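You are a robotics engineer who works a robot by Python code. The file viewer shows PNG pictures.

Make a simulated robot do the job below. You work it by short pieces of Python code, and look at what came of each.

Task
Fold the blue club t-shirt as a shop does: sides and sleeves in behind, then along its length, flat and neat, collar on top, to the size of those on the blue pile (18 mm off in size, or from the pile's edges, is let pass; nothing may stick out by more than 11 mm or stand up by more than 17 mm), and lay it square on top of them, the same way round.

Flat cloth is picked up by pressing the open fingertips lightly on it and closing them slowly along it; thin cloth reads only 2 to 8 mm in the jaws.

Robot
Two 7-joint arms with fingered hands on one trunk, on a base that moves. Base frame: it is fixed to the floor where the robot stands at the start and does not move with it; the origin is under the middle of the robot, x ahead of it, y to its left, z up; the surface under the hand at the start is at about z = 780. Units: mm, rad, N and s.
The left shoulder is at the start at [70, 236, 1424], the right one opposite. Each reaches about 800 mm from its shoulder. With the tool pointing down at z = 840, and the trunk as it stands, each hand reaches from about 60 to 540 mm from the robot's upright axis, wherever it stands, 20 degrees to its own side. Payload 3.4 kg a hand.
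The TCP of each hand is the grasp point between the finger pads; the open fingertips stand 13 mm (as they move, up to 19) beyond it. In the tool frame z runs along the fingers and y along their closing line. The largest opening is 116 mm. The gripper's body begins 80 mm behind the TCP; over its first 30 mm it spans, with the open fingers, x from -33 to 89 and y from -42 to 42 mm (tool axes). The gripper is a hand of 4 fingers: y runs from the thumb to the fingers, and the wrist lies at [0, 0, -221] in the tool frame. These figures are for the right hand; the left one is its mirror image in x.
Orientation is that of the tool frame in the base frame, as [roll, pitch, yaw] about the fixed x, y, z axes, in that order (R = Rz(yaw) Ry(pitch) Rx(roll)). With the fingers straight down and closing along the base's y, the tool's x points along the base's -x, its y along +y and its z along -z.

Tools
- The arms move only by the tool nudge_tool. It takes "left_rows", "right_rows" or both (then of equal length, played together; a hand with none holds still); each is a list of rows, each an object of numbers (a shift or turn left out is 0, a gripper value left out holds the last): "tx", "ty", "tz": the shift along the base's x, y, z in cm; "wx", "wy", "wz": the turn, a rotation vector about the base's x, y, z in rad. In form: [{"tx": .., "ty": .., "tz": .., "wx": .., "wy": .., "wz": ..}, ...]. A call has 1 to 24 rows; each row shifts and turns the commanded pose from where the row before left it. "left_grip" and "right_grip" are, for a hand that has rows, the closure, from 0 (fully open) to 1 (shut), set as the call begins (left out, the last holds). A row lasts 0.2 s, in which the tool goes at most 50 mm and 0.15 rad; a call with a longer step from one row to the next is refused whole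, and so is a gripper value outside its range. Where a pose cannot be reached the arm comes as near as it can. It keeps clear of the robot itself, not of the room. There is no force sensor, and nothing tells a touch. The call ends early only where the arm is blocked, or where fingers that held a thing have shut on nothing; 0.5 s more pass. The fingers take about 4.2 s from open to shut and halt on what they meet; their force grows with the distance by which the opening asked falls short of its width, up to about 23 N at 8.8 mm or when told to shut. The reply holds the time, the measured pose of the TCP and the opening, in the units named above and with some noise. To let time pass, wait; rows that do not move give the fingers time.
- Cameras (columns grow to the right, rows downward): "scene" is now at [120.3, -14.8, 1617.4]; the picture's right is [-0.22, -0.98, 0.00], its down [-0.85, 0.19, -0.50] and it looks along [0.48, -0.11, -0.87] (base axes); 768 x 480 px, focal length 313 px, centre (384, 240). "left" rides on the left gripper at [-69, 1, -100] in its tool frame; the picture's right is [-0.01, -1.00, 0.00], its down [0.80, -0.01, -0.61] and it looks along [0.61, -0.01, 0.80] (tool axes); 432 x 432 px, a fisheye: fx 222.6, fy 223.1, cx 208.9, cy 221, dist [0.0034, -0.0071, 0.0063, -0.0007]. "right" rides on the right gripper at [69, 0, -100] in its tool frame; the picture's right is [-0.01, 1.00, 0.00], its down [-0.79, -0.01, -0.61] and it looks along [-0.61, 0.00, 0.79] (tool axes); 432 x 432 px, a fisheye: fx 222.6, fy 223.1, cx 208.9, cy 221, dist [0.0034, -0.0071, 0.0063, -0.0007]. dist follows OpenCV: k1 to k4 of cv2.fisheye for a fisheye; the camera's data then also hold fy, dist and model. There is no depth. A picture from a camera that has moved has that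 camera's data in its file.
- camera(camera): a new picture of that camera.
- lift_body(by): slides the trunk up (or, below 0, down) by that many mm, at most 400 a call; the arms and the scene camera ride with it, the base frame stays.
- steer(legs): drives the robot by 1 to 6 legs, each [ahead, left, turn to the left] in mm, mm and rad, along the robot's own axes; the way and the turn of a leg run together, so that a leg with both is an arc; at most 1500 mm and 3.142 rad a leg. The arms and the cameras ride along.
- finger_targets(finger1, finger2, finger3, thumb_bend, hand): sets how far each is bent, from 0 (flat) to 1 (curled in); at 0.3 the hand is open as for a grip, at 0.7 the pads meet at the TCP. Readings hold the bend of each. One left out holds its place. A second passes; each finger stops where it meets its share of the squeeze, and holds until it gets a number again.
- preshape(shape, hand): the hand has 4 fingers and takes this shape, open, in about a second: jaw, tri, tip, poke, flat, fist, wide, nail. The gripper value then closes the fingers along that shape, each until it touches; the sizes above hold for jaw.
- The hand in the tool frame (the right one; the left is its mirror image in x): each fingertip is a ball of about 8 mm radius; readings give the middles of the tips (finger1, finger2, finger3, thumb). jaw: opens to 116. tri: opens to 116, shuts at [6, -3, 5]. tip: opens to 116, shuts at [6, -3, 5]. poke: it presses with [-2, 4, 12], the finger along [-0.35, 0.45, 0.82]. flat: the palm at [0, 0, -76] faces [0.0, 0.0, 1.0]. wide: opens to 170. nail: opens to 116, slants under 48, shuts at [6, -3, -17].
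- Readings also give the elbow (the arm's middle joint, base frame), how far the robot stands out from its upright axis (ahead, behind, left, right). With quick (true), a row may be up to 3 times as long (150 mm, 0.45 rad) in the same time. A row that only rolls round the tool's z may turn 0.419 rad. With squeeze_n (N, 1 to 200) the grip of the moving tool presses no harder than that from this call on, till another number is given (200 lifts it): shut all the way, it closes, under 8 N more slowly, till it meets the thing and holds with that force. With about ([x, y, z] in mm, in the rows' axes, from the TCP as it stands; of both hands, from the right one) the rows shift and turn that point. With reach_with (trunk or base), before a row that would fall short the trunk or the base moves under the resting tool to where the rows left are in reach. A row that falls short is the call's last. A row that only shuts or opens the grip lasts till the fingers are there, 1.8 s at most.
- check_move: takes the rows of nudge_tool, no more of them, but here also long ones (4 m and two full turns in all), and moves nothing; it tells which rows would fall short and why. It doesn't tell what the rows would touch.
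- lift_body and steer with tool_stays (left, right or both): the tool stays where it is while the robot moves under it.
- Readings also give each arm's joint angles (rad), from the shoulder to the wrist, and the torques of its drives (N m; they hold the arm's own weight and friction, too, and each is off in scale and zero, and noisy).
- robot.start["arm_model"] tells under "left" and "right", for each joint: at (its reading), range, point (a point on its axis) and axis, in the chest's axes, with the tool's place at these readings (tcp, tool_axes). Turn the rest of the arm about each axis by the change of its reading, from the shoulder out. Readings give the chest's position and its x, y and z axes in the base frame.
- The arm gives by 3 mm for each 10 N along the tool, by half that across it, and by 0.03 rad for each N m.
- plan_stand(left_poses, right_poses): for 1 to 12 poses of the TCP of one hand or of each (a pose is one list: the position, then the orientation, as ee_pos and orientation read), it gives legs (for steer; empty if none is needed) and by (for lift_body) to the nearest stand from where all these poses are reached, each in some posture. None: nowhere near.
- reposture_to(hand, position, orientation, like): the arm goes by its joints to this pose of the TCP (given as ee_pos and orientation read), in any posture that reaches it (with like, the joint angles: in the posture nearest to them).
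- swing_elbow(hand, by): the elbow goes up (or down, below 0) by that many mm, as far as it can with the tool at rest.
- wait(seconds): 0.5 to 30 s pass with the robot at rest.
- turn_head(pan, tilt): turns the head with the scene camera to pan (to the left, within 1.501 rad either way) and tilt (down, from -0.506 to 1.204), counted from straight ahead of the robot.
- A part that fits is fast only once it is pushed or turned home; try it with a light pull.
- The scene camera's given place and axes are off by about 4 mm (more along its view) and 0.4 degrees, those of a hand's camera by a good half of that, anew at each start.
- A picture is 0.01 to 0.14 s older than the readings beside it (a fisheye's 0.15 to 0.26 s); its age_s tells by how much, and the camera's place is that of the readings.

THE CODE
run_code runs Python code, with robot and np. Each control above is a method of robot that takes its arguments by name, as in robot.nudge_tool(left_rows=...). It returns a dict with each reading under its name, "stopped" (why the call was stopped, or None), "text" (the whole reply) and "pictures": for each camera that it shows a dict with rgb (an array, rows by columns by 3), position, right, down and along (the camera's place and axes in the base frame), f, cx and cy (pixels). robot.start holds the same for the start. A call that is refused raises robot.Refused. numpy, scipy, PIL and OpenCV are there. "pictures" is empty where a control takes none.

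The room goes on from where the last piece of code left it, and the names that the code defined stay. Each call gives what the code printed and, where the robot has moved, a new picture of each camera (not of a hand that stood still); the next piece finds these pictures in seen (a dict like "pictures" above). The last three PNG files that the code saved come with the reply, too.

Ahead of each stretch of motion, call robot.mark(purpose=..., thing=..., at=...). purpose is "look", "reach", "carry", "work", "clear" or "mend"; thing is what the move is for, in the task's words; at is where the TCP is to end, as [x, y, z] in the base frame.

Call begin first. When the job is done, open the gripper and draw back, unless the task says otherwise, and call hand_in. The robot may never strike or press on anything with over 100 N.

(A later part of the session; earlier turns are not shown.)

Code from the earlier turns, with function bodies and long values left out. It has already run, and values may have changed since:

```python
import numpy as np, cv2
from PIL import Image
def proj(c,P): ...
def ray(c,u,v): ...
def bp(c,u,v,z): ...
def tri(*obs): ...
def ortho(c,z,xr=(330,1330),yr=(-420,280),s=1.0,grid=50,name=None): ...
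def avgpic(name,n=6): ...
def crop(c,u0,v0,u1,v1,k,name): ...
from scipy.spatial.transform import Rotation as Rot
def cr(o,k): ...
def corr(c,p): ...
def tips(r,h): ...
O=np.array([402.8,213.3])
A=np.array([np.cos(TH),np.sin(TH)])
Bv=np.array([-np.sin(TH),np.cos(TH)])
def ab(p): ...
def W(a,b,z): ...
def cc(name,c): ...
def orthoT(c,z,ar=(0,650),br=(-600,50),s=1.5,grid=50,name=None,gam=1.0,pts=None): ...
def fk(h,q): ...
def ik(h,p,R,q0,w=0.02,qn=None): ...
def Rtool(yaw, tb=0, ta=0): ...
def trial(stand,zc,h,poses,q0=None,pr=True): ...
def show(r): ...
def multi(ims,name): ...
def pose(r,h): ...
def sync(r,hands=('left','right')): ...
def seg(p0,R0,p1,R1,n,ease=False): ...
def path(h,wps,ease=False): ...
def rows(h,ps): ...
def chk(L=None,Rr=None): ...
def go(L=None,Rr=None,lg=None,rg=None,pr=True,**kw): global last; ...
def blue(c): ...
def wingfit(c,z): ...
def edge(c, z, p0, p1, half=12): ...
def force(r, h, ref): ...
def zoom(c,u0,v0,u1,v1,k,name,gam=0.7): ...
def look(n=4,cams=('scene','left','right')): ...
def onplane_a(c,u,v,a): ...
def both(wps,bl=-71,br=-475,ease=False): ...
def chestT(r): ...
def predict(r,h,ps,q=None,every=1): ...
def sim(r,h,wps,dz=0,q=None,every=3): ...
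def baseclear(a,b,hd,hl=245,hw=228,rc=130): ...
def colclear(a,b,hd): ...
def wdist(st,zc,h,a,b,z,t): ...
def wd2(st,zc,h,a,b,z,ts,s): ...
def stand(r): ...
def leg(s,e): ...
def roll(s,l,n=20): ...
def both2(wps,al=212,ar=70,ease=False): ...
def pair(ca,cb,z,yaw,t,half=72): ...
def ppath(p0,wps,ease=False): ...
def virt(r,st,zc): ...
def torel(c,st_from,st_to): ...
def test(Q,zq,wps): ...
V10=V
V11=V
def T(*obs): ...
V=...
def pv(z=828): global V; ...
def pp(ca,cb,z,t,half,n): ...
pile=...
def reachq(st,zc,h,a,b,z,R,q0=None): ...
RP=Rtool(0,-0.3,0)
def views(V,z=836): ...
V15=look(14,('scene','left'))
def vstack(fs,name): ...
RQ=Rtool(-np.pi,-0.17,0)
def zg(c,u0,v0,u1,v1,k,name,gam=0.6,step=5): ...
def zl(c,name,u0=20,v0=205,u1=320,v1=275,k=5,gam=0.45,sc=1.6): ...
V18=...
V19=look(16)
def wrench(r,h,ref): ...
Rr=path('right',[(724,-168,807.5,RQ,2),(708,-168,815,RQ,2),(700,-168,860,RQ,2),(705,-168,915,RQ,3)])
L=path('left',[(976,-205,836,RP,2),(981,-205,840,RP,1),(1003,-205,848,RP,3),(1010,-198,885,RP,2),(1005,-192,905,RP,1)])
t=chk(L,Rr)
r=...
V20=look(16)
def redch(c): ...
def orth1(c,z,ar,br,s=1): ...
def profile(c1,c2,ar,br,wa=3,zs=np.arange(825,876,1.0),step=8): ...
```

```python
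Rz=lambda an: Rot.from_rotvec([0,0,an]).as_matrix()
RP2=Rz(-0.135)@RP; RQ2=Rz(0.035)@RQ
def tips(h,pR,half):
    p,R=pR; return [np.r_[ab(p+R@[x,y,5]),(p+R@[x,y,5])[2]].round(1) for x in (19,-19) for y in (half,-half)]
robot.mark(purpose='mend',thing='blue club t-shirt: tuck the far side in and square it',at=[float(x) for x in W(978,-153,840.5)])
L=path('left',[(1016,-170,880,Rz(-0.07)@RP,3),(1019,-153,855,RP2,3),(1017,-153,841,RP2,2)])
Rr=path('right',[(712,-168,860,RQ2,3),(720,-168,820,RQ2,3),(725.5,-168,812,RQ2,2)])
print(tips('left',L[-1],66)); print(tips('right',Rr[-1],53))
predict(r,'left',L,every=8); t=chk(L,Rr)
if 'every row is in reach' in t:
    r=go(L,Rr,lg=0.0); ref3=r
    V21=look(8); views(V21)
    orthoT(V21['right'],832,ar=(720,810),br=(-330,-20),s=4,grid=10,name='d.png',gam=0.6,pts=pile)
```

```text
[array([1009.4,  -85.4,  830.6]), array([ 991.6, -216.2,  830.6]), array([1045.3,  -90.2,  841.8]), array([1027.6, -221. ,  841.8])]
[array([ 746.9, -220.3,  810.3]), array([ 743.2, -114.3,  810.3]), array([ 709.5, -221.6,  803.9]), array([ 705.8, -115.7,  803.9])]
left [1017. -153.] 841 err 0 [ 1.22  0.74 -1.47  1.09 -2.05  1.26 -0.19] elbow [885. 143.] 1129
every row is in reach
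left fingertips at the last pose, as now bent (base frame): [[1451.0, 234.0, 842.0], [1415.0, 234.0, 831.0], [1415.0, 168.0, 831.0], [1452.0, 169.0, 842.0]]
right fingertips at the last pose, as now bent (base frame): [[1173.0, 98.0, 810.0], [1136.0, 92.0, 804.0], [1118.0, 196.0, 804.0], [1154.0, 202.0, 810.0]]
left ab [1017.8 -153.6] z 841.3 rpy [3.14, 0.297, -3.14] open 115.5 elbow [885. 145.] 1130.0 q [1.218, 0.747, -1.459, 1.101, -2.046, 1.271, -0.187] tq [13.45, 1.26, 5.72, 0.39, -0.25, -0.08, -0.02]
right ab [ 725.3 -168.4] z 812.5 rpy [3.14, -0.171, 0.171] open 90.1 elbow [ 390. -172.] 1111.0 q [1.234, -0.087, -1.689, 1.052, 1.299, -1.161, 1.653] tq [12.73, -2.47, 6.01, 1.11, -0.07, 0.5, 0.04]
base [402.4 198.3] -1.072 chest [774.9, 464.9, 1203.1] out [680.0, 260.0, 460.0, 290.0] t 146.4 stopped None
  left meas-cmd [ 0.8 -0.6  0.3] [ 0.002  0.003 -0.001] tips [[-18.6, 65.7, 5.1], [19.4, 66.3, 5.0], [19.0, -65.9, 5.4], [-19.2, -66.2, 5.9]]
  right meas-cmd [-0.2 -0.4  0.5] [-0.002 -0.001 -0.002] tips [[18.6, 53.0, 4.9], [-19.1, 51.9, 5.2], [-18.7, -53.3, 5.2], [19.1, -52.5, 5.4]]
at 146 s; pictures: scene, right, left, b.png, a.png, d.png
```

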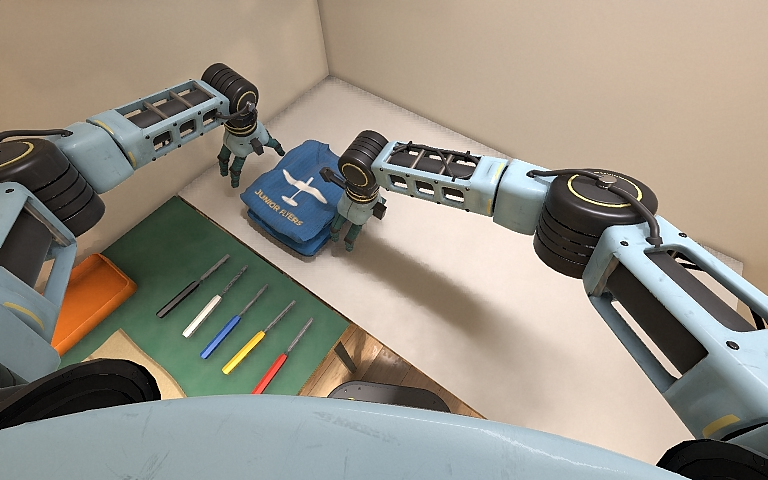

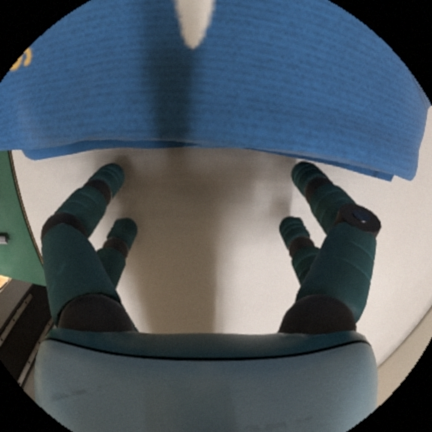

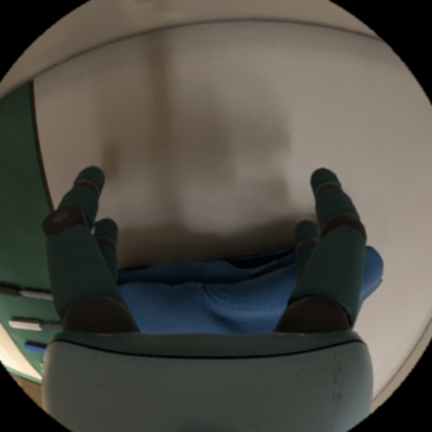

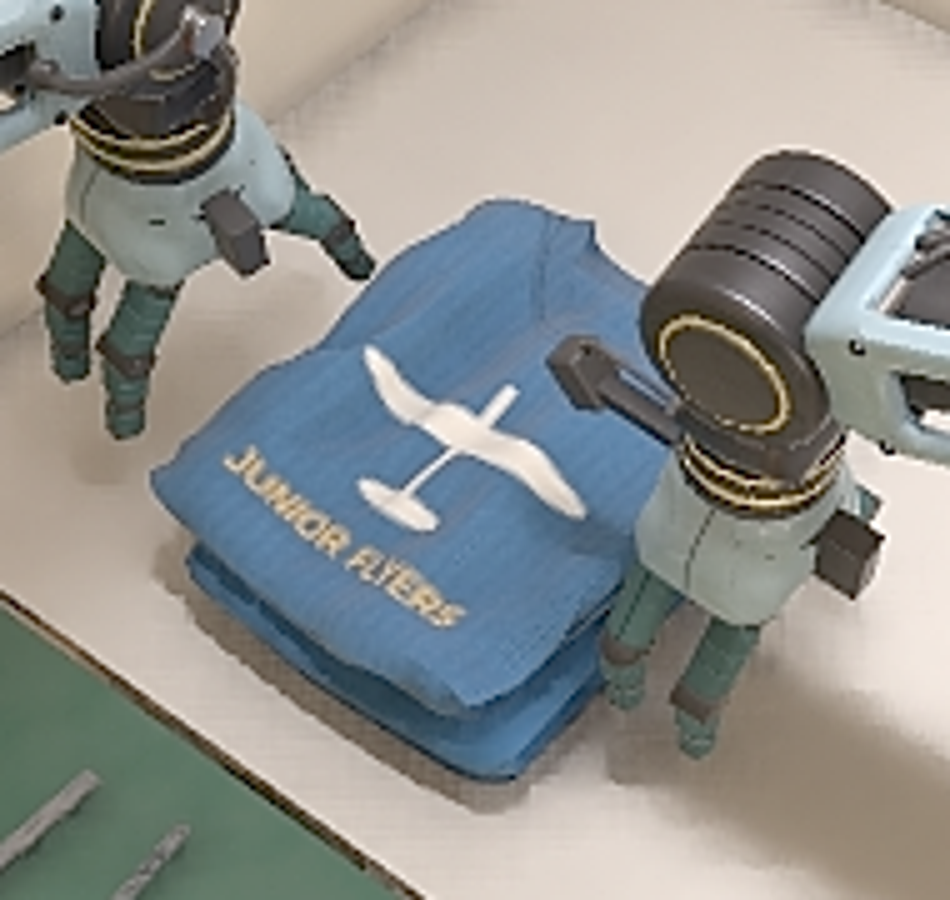

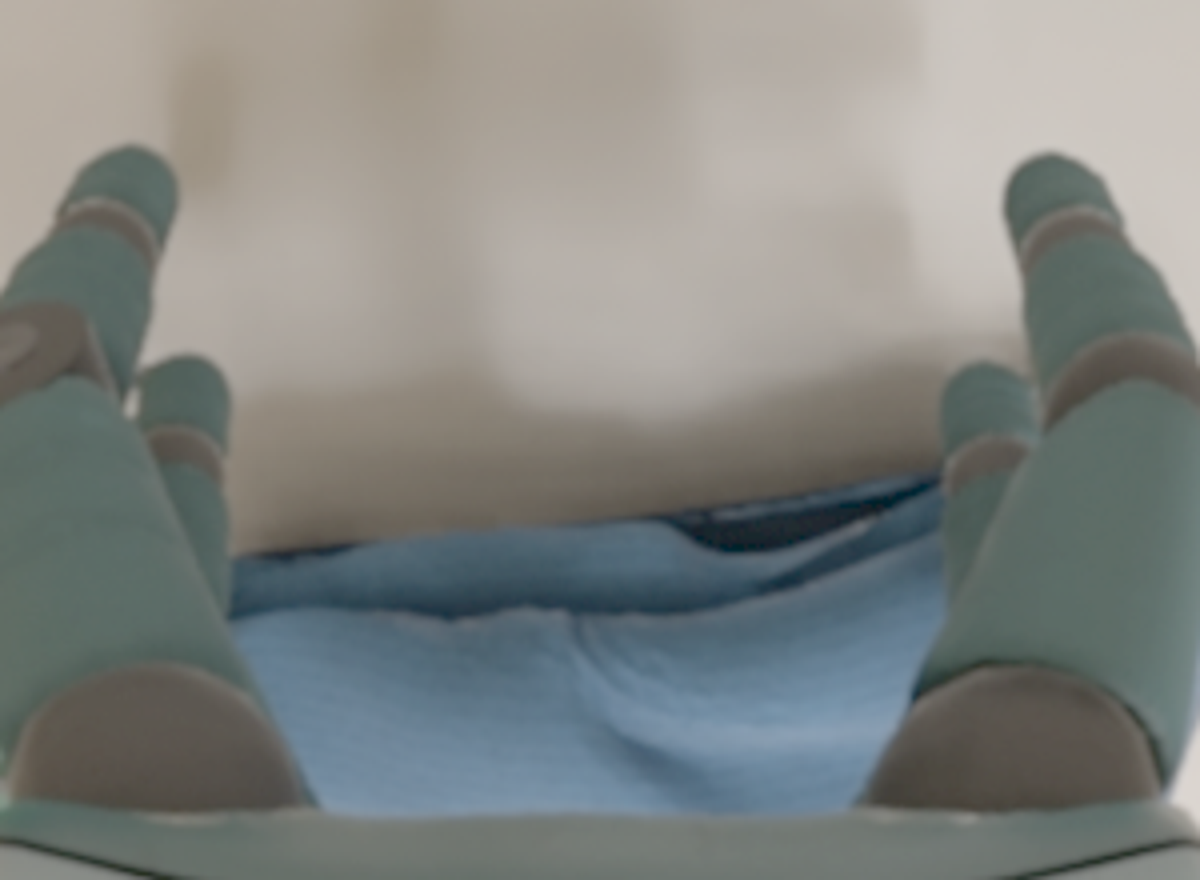

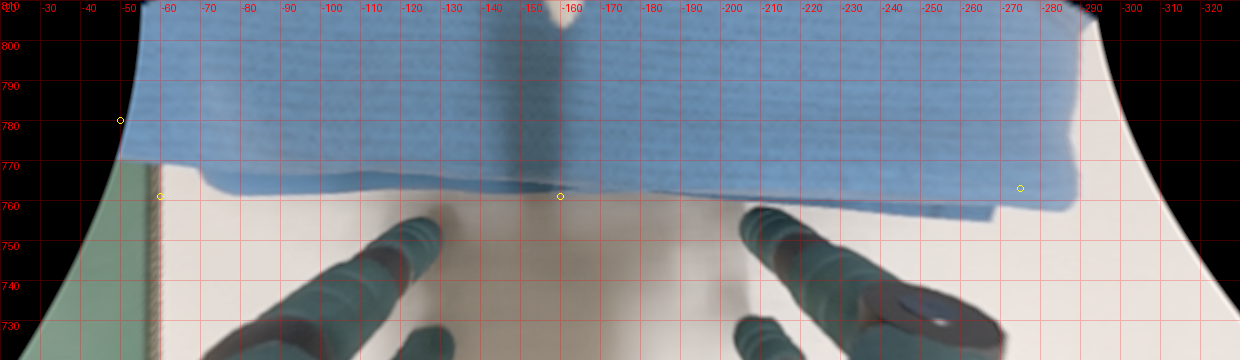

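```python
V21=look(24)
for i,Vx in enumerate([V15,V18,V19,V20,V21]): zg(Vx['scene'],280,222,340,264,10,'/tmp/w/%d.jpg'%i,step=10,gam=0.55)
zg(V11['scene'],335,218,395,260,10,'/tmp/w/5.jpg',step=10,gam=0.55)
def grid(fs,nc,name):
    ims=[Image.open(f) for f in fs]; w=max(i.size[0] for i in ims); h=max(i.size[1] for i in ims)
    I=Image.new('RGB',(w*nc,h*((len(ims)+nc-1)//nc)))
    for k,i in enumerate(ims): I.paste(i,((k%nc)*w,(k//nc)*h))
    I.save(name)
grid(['/tmp/w/%d.jpg'%i for i in (5,0,1,2,3,4)],2,'b.png')
zl(V21['left'],'a.png',u0=100,v0=230,u1=400,v1=340,k=5)
orthoT(V21['left'],826,ar=(915,1000),br=(-330,-20),s=4,grid=10,name='/tmp/w/0.jpg',gam=0.35,pts=pile)
orthoT(V20['left'],826,ar=(915,1000),br=(-330,-20),s=4,grid=10,name='/tmp/w/1.jpg',gam=0.35,pts=pile)
vstack(['/tmp/w/0.jpg','/tmp/w/1.jpg'],'c.png')
print(np.r_[ab(V21['left']['position']),V21['left']['position'][2]],np.r_[ab(V21['right']['position']),V21['right']['position'][2]])
```

```text
[1055.07563334 -157.33844664  957.77141497] [ 776.33731223 -167.86441862  923.48434201]
at 146 s; pictures: b.png, a.png, c.png
```

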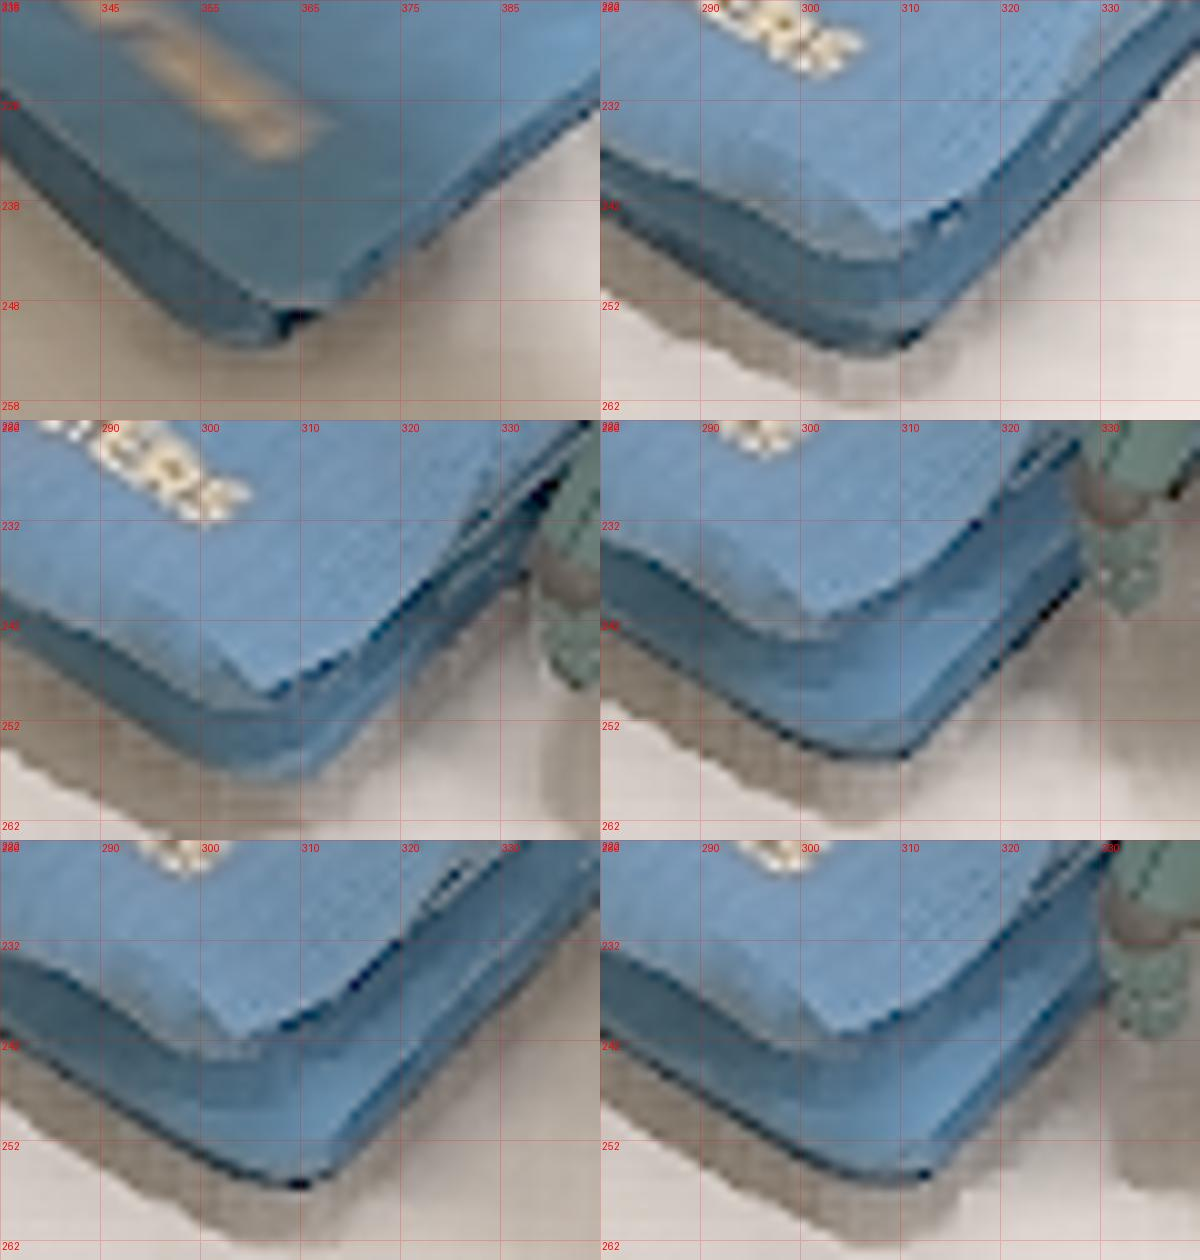

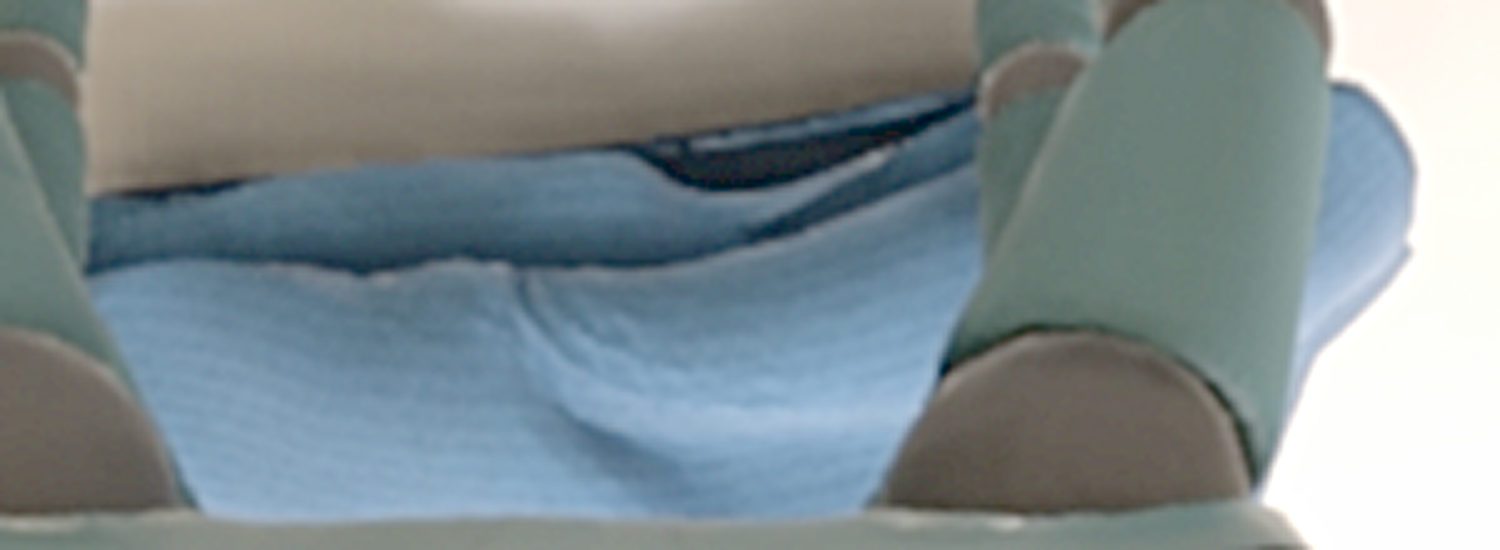

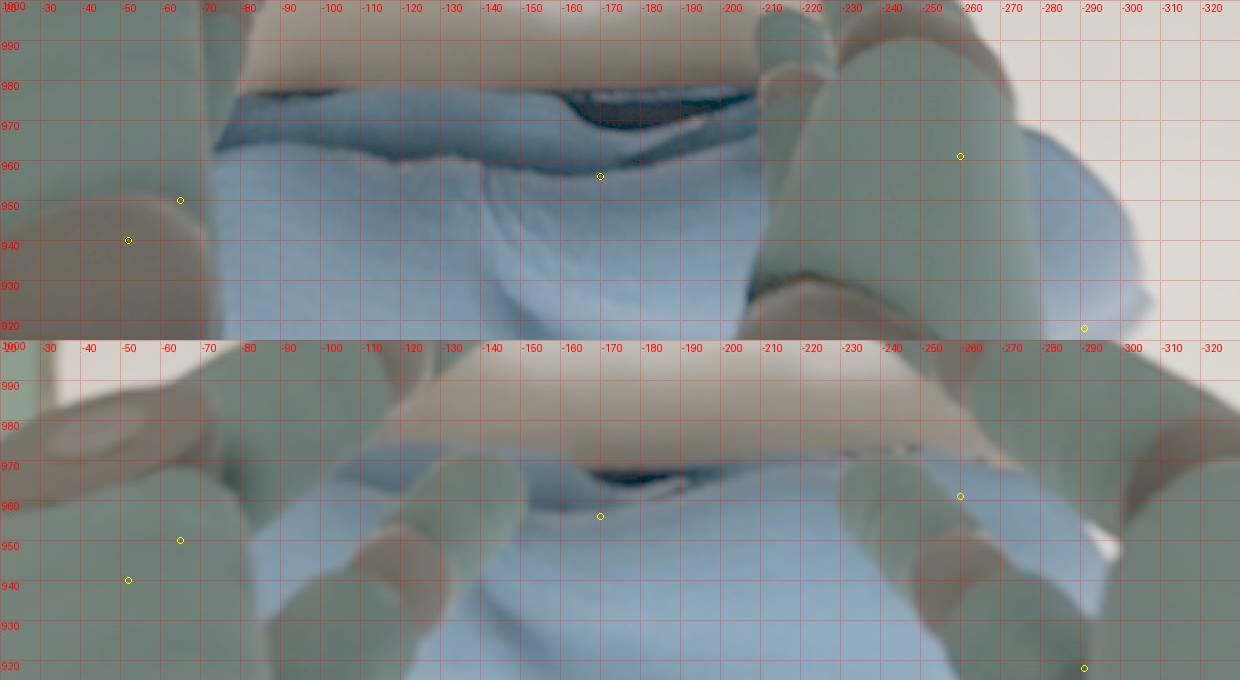

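```python
L=path('left',[(1003,-153,840.5,RP2,2),(975,-153,840.5,RP2,7)])
t=chk(L)
if 'every row is in reach' in t:
    r=go(L,None); print(wrench(r,'left',ref3),wrench(r,'right',ref3))
    V22=look(8); views(V22)
    orthoT(V22['right'],832,ar=(720,810),br=(-330,-20),s=4,grid=10,name='d.png',gam=0.6,pts=pile)
```

```text
every row is in reach
left fingertips at the last pose, as now bent (base frame): [[1409.0, 261.0, 841.0], [1373.0, 261.0, 830.0], [1374.0, 129.0, 830.0], [1410.0, 129.0, 841.0]]
left ab [ 975.6 -153.7] z 841.0 rpy [3.142, 0.297, -3.14] open 115.6 elbow [888. 152.] 1129.0 q [1.206, 0.771, -1.473, 1.274, -2.084, 1.319, -0.042] tq [11.6, 0.87, 5.71, 0.68, -0.1, -0.17, -0.01]
right ab [ 725.3 -168.3] z 812.6 rpy [3.14, -0.171, 0.171] open 90.5 elbow [ 390. -172.] 1111.0 q [1.234, -0.087, -1.689, 1.052, 1.299, -1.161, 1.653] tq [12.66, -2.1, 5.72, 1.53, -0.07, 0.48, 0.06]
base [402.4 198.3] -1.072 chest [774.8, 465.0, 1203.1] out [660.0, 260.0, 470.0, 290.0] t 148.7 stopped None
  left meas-cmd [ 0.6 -0.7  0.5] [ 0.     0.003 -0.002] tips [[-18.6, 65.7, 5.1], [19.4, 66.3, 5.0], [19.0, -65.9, 5.4], [-19.2, -66.2, 5.9]]
  right meas-cmd [-0.2 -0.3  0.6] [-0.002 -0.001 -0.002] tips [[18.6, 53.0, 4.9], [-19.1, 51.9, 5.2], [-18.7, -53.3, 5.2], [19.1, -52.5, 5.4]]
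[0.7 0.3 2.7] [ 1.3 -0.3 -0.5]
at 149 s; pictures: scene, left, b.png, a.png, d.png
```

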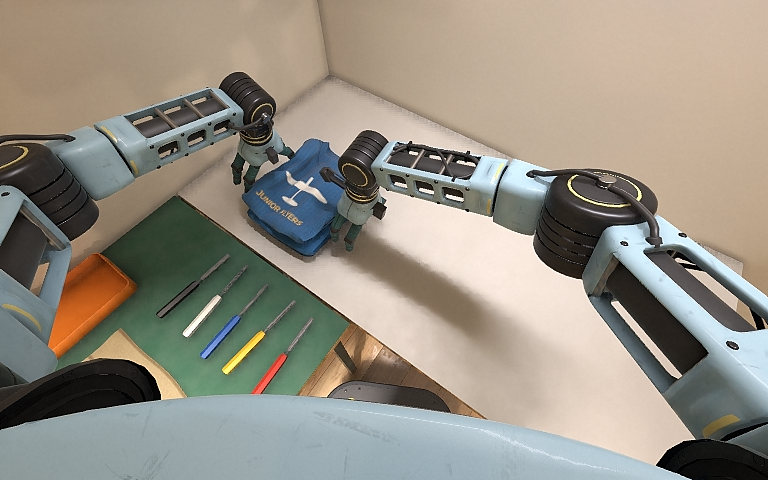

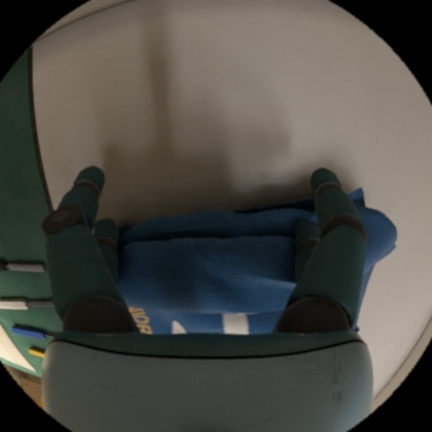

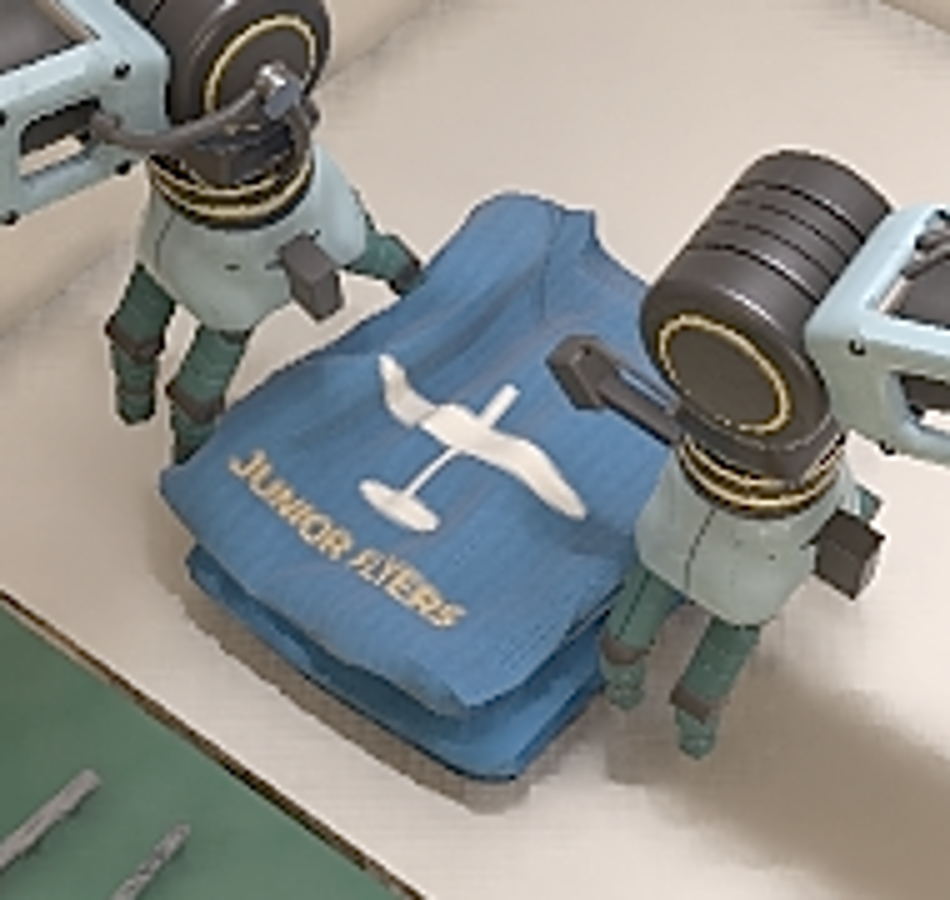

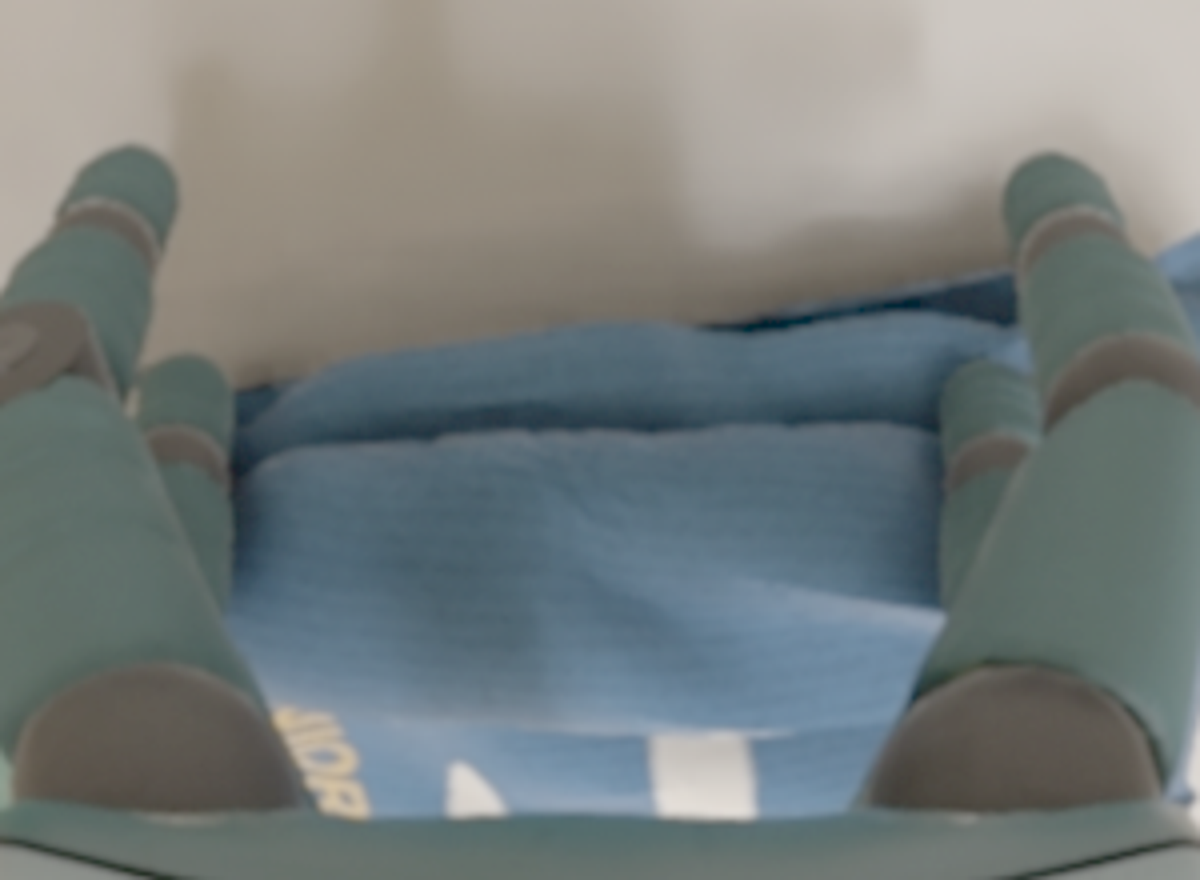

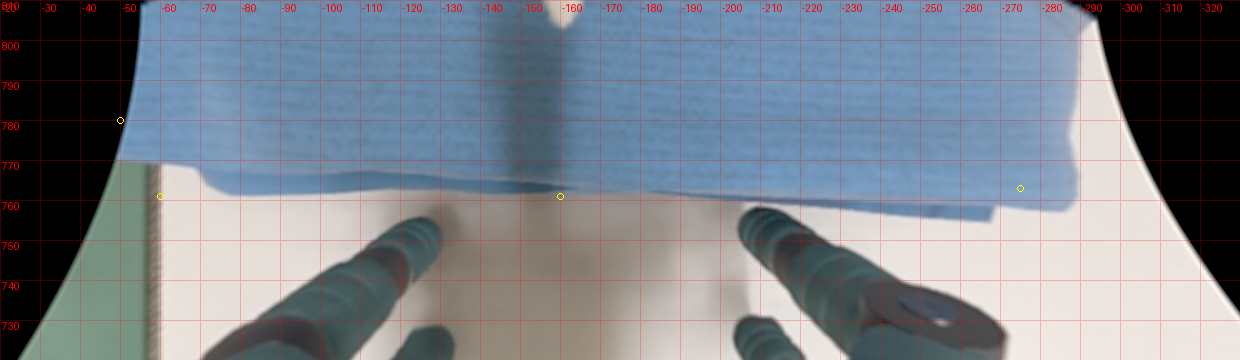

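```python
V22=look(30)
def en(c,u0,v0,u1,v1,k,name,lo=20,hi=170):
    x=c['rgb'][v0:v1,u0:u1].astype(np.float32)
    x=np.clip((x[...,2]-lo)/(hi-lo),0,1)**0.8
    x=cv2.resize(x,None,fx=k,fy=k,interpolation=cv2.INTER_LANCZOS4)
    Image.fromarray((np.clip(x,0,1)*255).astype(np.uint8)).convert('RGB').save(name)
for i,Vx in enumerate([V15,V18,V21,V22]): en(Vx['scene'],238,200,338,264,8,'/tmp/w/%d.jpg'%i)
grid(['/tmp/w/%d.jpg'%i for i in range(4)],2,'b.png')
zl(V22['left'],'a.png',u0=100,v0=170,u1=410,v1=340,k=5)
orthoT(V22['left'],826,ar=(900,1000),br=(-330,-20),s=4,grid=10,name='c.png',gam=0.35,pts=pile)
print(np.r_[ab(V22['left']['position']),V22['left']['position'][2]])
```

```text
[1012.77630072 -157.31911973  957.47176497]
at 149 s; pictures: b.png, a.png, c.png
```

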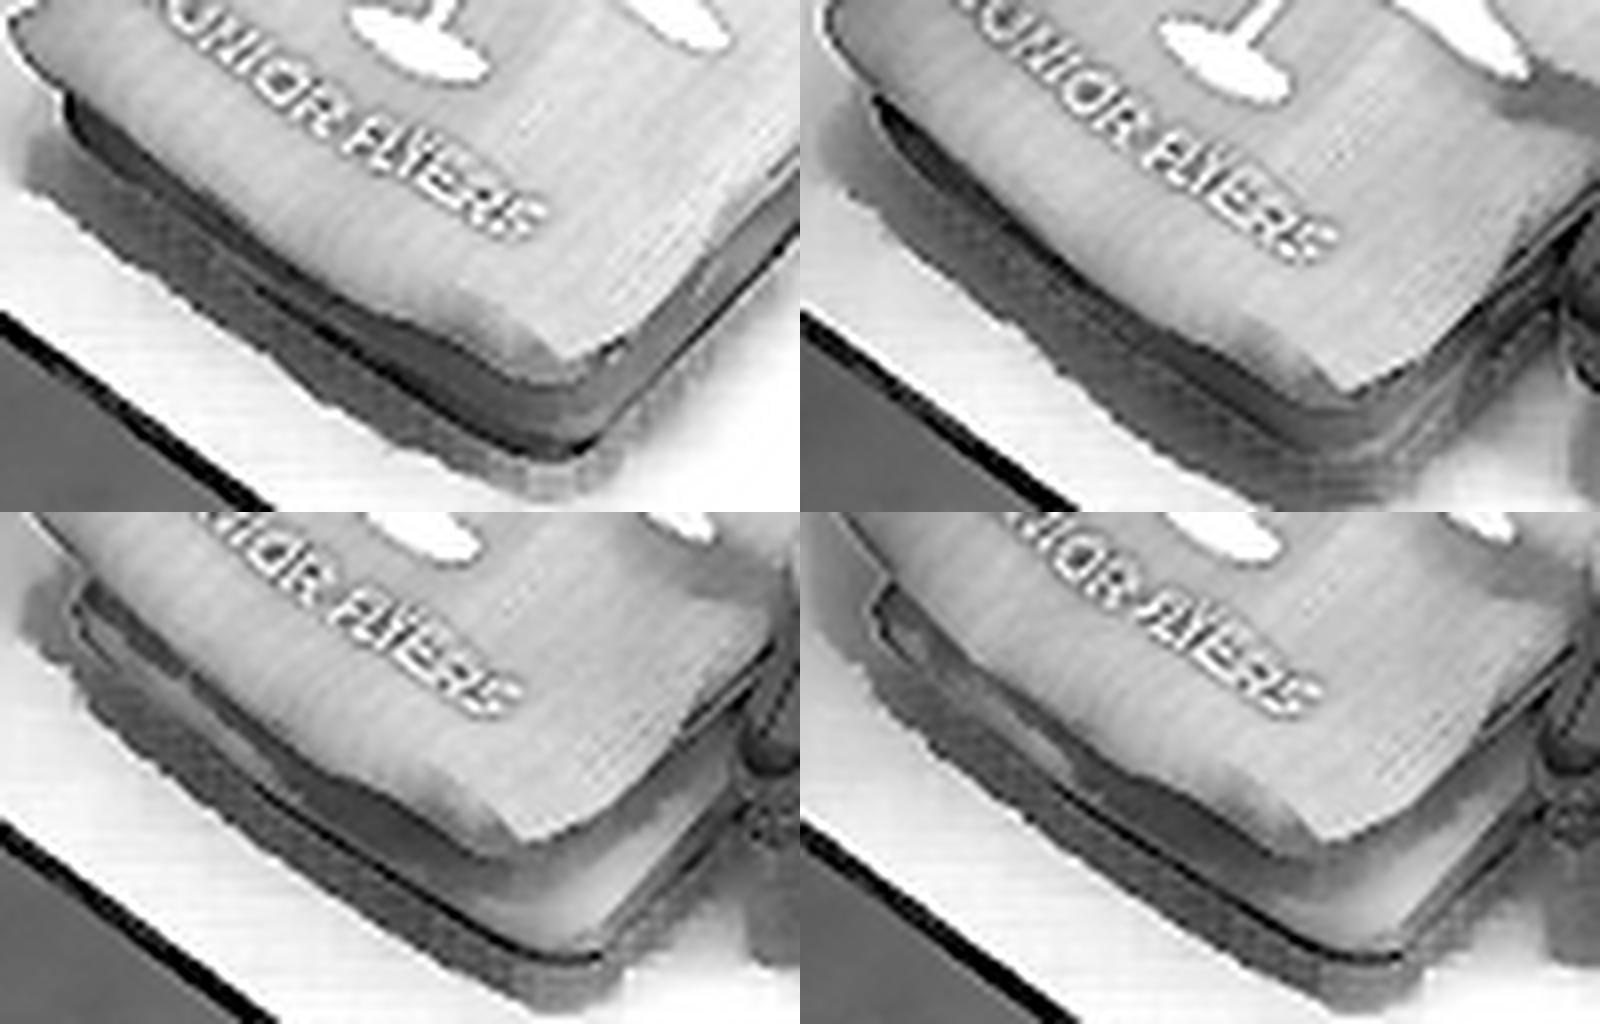

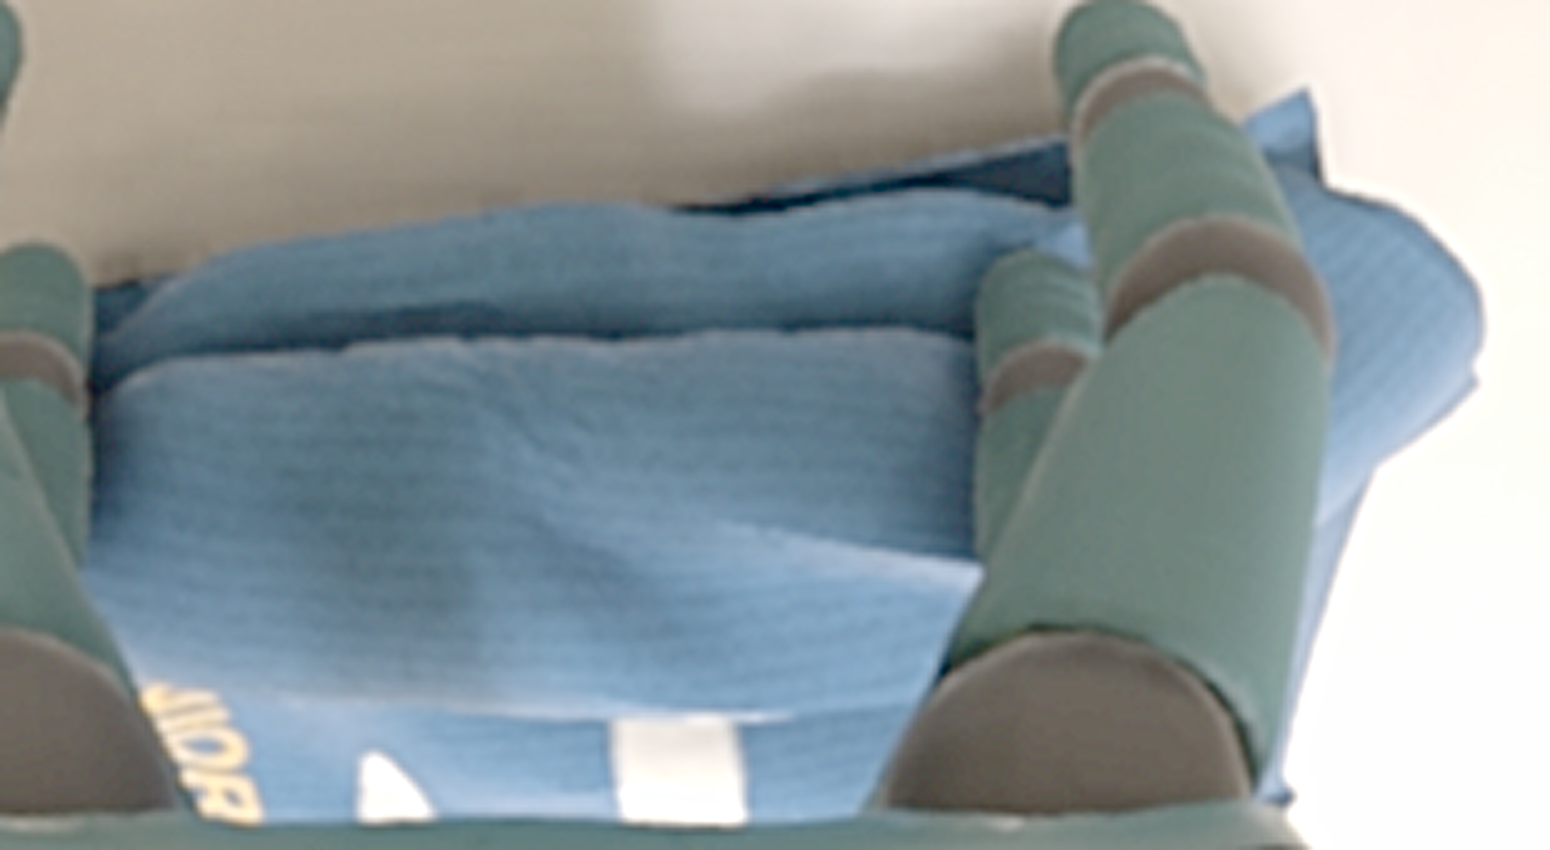

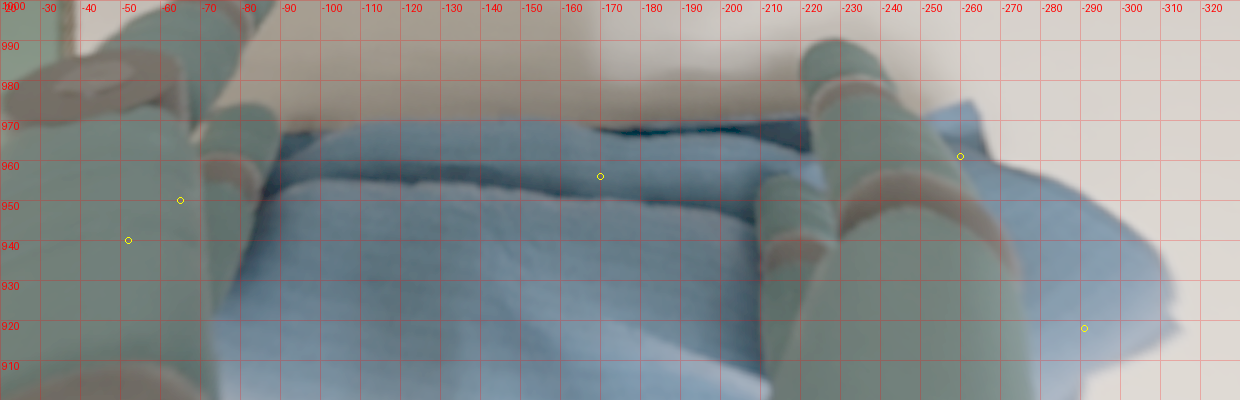

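```python
robot.mark(purpose='mend',thing='blue club t-shirt: nudge the hem corners in',at=[float(x) for x in W(980,-196,838.5)])
L=path('left',[(1003,-158,840,RP2,3),(1007,-196,832,RP,3),(989,-196,833.4,RP,3),(980,-196,838.5,RP,3)])
Rr=path('right',[(718,-172,816,RQ2,3),(716,-204,823,RQ2,3),(728.5,-204,825.5,RQ2,3),(738.5,-204,830.5,RQ2,3)])
for i in (5,8,11): print(tips('left',L[i],66)[:2],tips('right',Rr[i],53)[:2])
t=chk(L,Rr)
if 'every row is in reach' in t:
    r=go(L,Rr); print(wrench(r,'left',ref3),wrench(r,'right',ref3))
    V23=look(8); views(V23)
    orthoT(V23['right'],828,ar=(720,810),br=(-330,-20),s=4,grid=10,name='/tmp/w/0.jpg',gam=0.6,pts=pile)
    orthoT(V23['left'],826,ar=(900,1000),br=(-330,-20),s=4,grid=10,name='/tmp/w/1.jpg',gam=0.35,pts=pile)
    vstack(['/tmp/w/1.jpg','/tmp/w/0.jpg'],'d.png')
```

```text
[array([ 990.3, -130. ,  821.6]), array([ 990.3, -262. ,  821.6])] [array([ 737.4, -256.3,  821.3]), array([ 733.7, -150.3,  821.3])]
[array([ 972.3, -130. ,  823. ]), array([ 972.3, -262. ,  823. ])] [array([ 749.9, -256.3,  823.8]), array([ 746.2, -150.3,  823.8])]
[array([ 963.3, -130. ,  828.1]), array([ 963.3, -262. ,  828.1])] [array([ 759.9, -256.3,  828.8]), array([ 756.2, -150.3,  828.8])]
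every row is in reach
left fingertips at the last pose, as now bent (base frame): [[1411.0, 221.0, 839.0], [1375.0, 216.0, 828.0], [1394.0, 86.0, 828.0], [1430.0, 91.0, 839.0]]
right fingertips at the last pose, as now bent (base frame): [[1190.0, 64.0, 829.0], [1153.0, 58.0, 822.0], [1135.0, 162.0, 822.0], [1172.0, 168.0, 829.0]]
left ab [ 981.8 -196.8] z 838.4 rpy [-3.14, 0.298, -3.004] open 115.6 elbow [856.  97.] 1124.0 q [1.239, 0.541, -1.461, 0.925, -2.07, 1.326, -0.03] tq [14.47, 1.3, 4.78, 1.05, -0.18, 0.07, 0.04]
right ab [ 738.8 -204.6] z 830.4 rpy [-3.14, -0.169, 0.173] open 90.1 elbow [ 404. -164.] 1122.0 q [1.271, -0.145, -1.649, 0.862, 1.375, -1.183, 1.492] tq [14.12, -2.0, 5.59, 1.09, -0.15, 0.23, 0.12]
base [402.4 198.3] -1.072 chest [775.4, 464.7, 1202.4] out [700.0, 260.0, 420.0, 290.0] t 152.0 stopped None
  left meas-cmd [ 1.8 -0.8 -0.1] [-0.002  0.002 -0.001] tips [[-18.6, 65.7, 5.1], [19.4, 66.3, 5.0], [19.0, -65.9, 5.4], [-19.2, -66.2, 5.9]]
  right meas-cmd [ 0.3 -0.6 -0.1] [0.002 0.001 0.   ] tips [[18.6, 53.0, 4.9], [-19.1, 51.9, 5.2], [-18.7, -53.3, 5.2], [19.1, -52.5, 5.4]]
[ 1.2 -1.6 -2.4] [ 2.2  0.4 -3. ]
at 152 s; pictures: scene, right, left, b.png, a.png, d.png
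```

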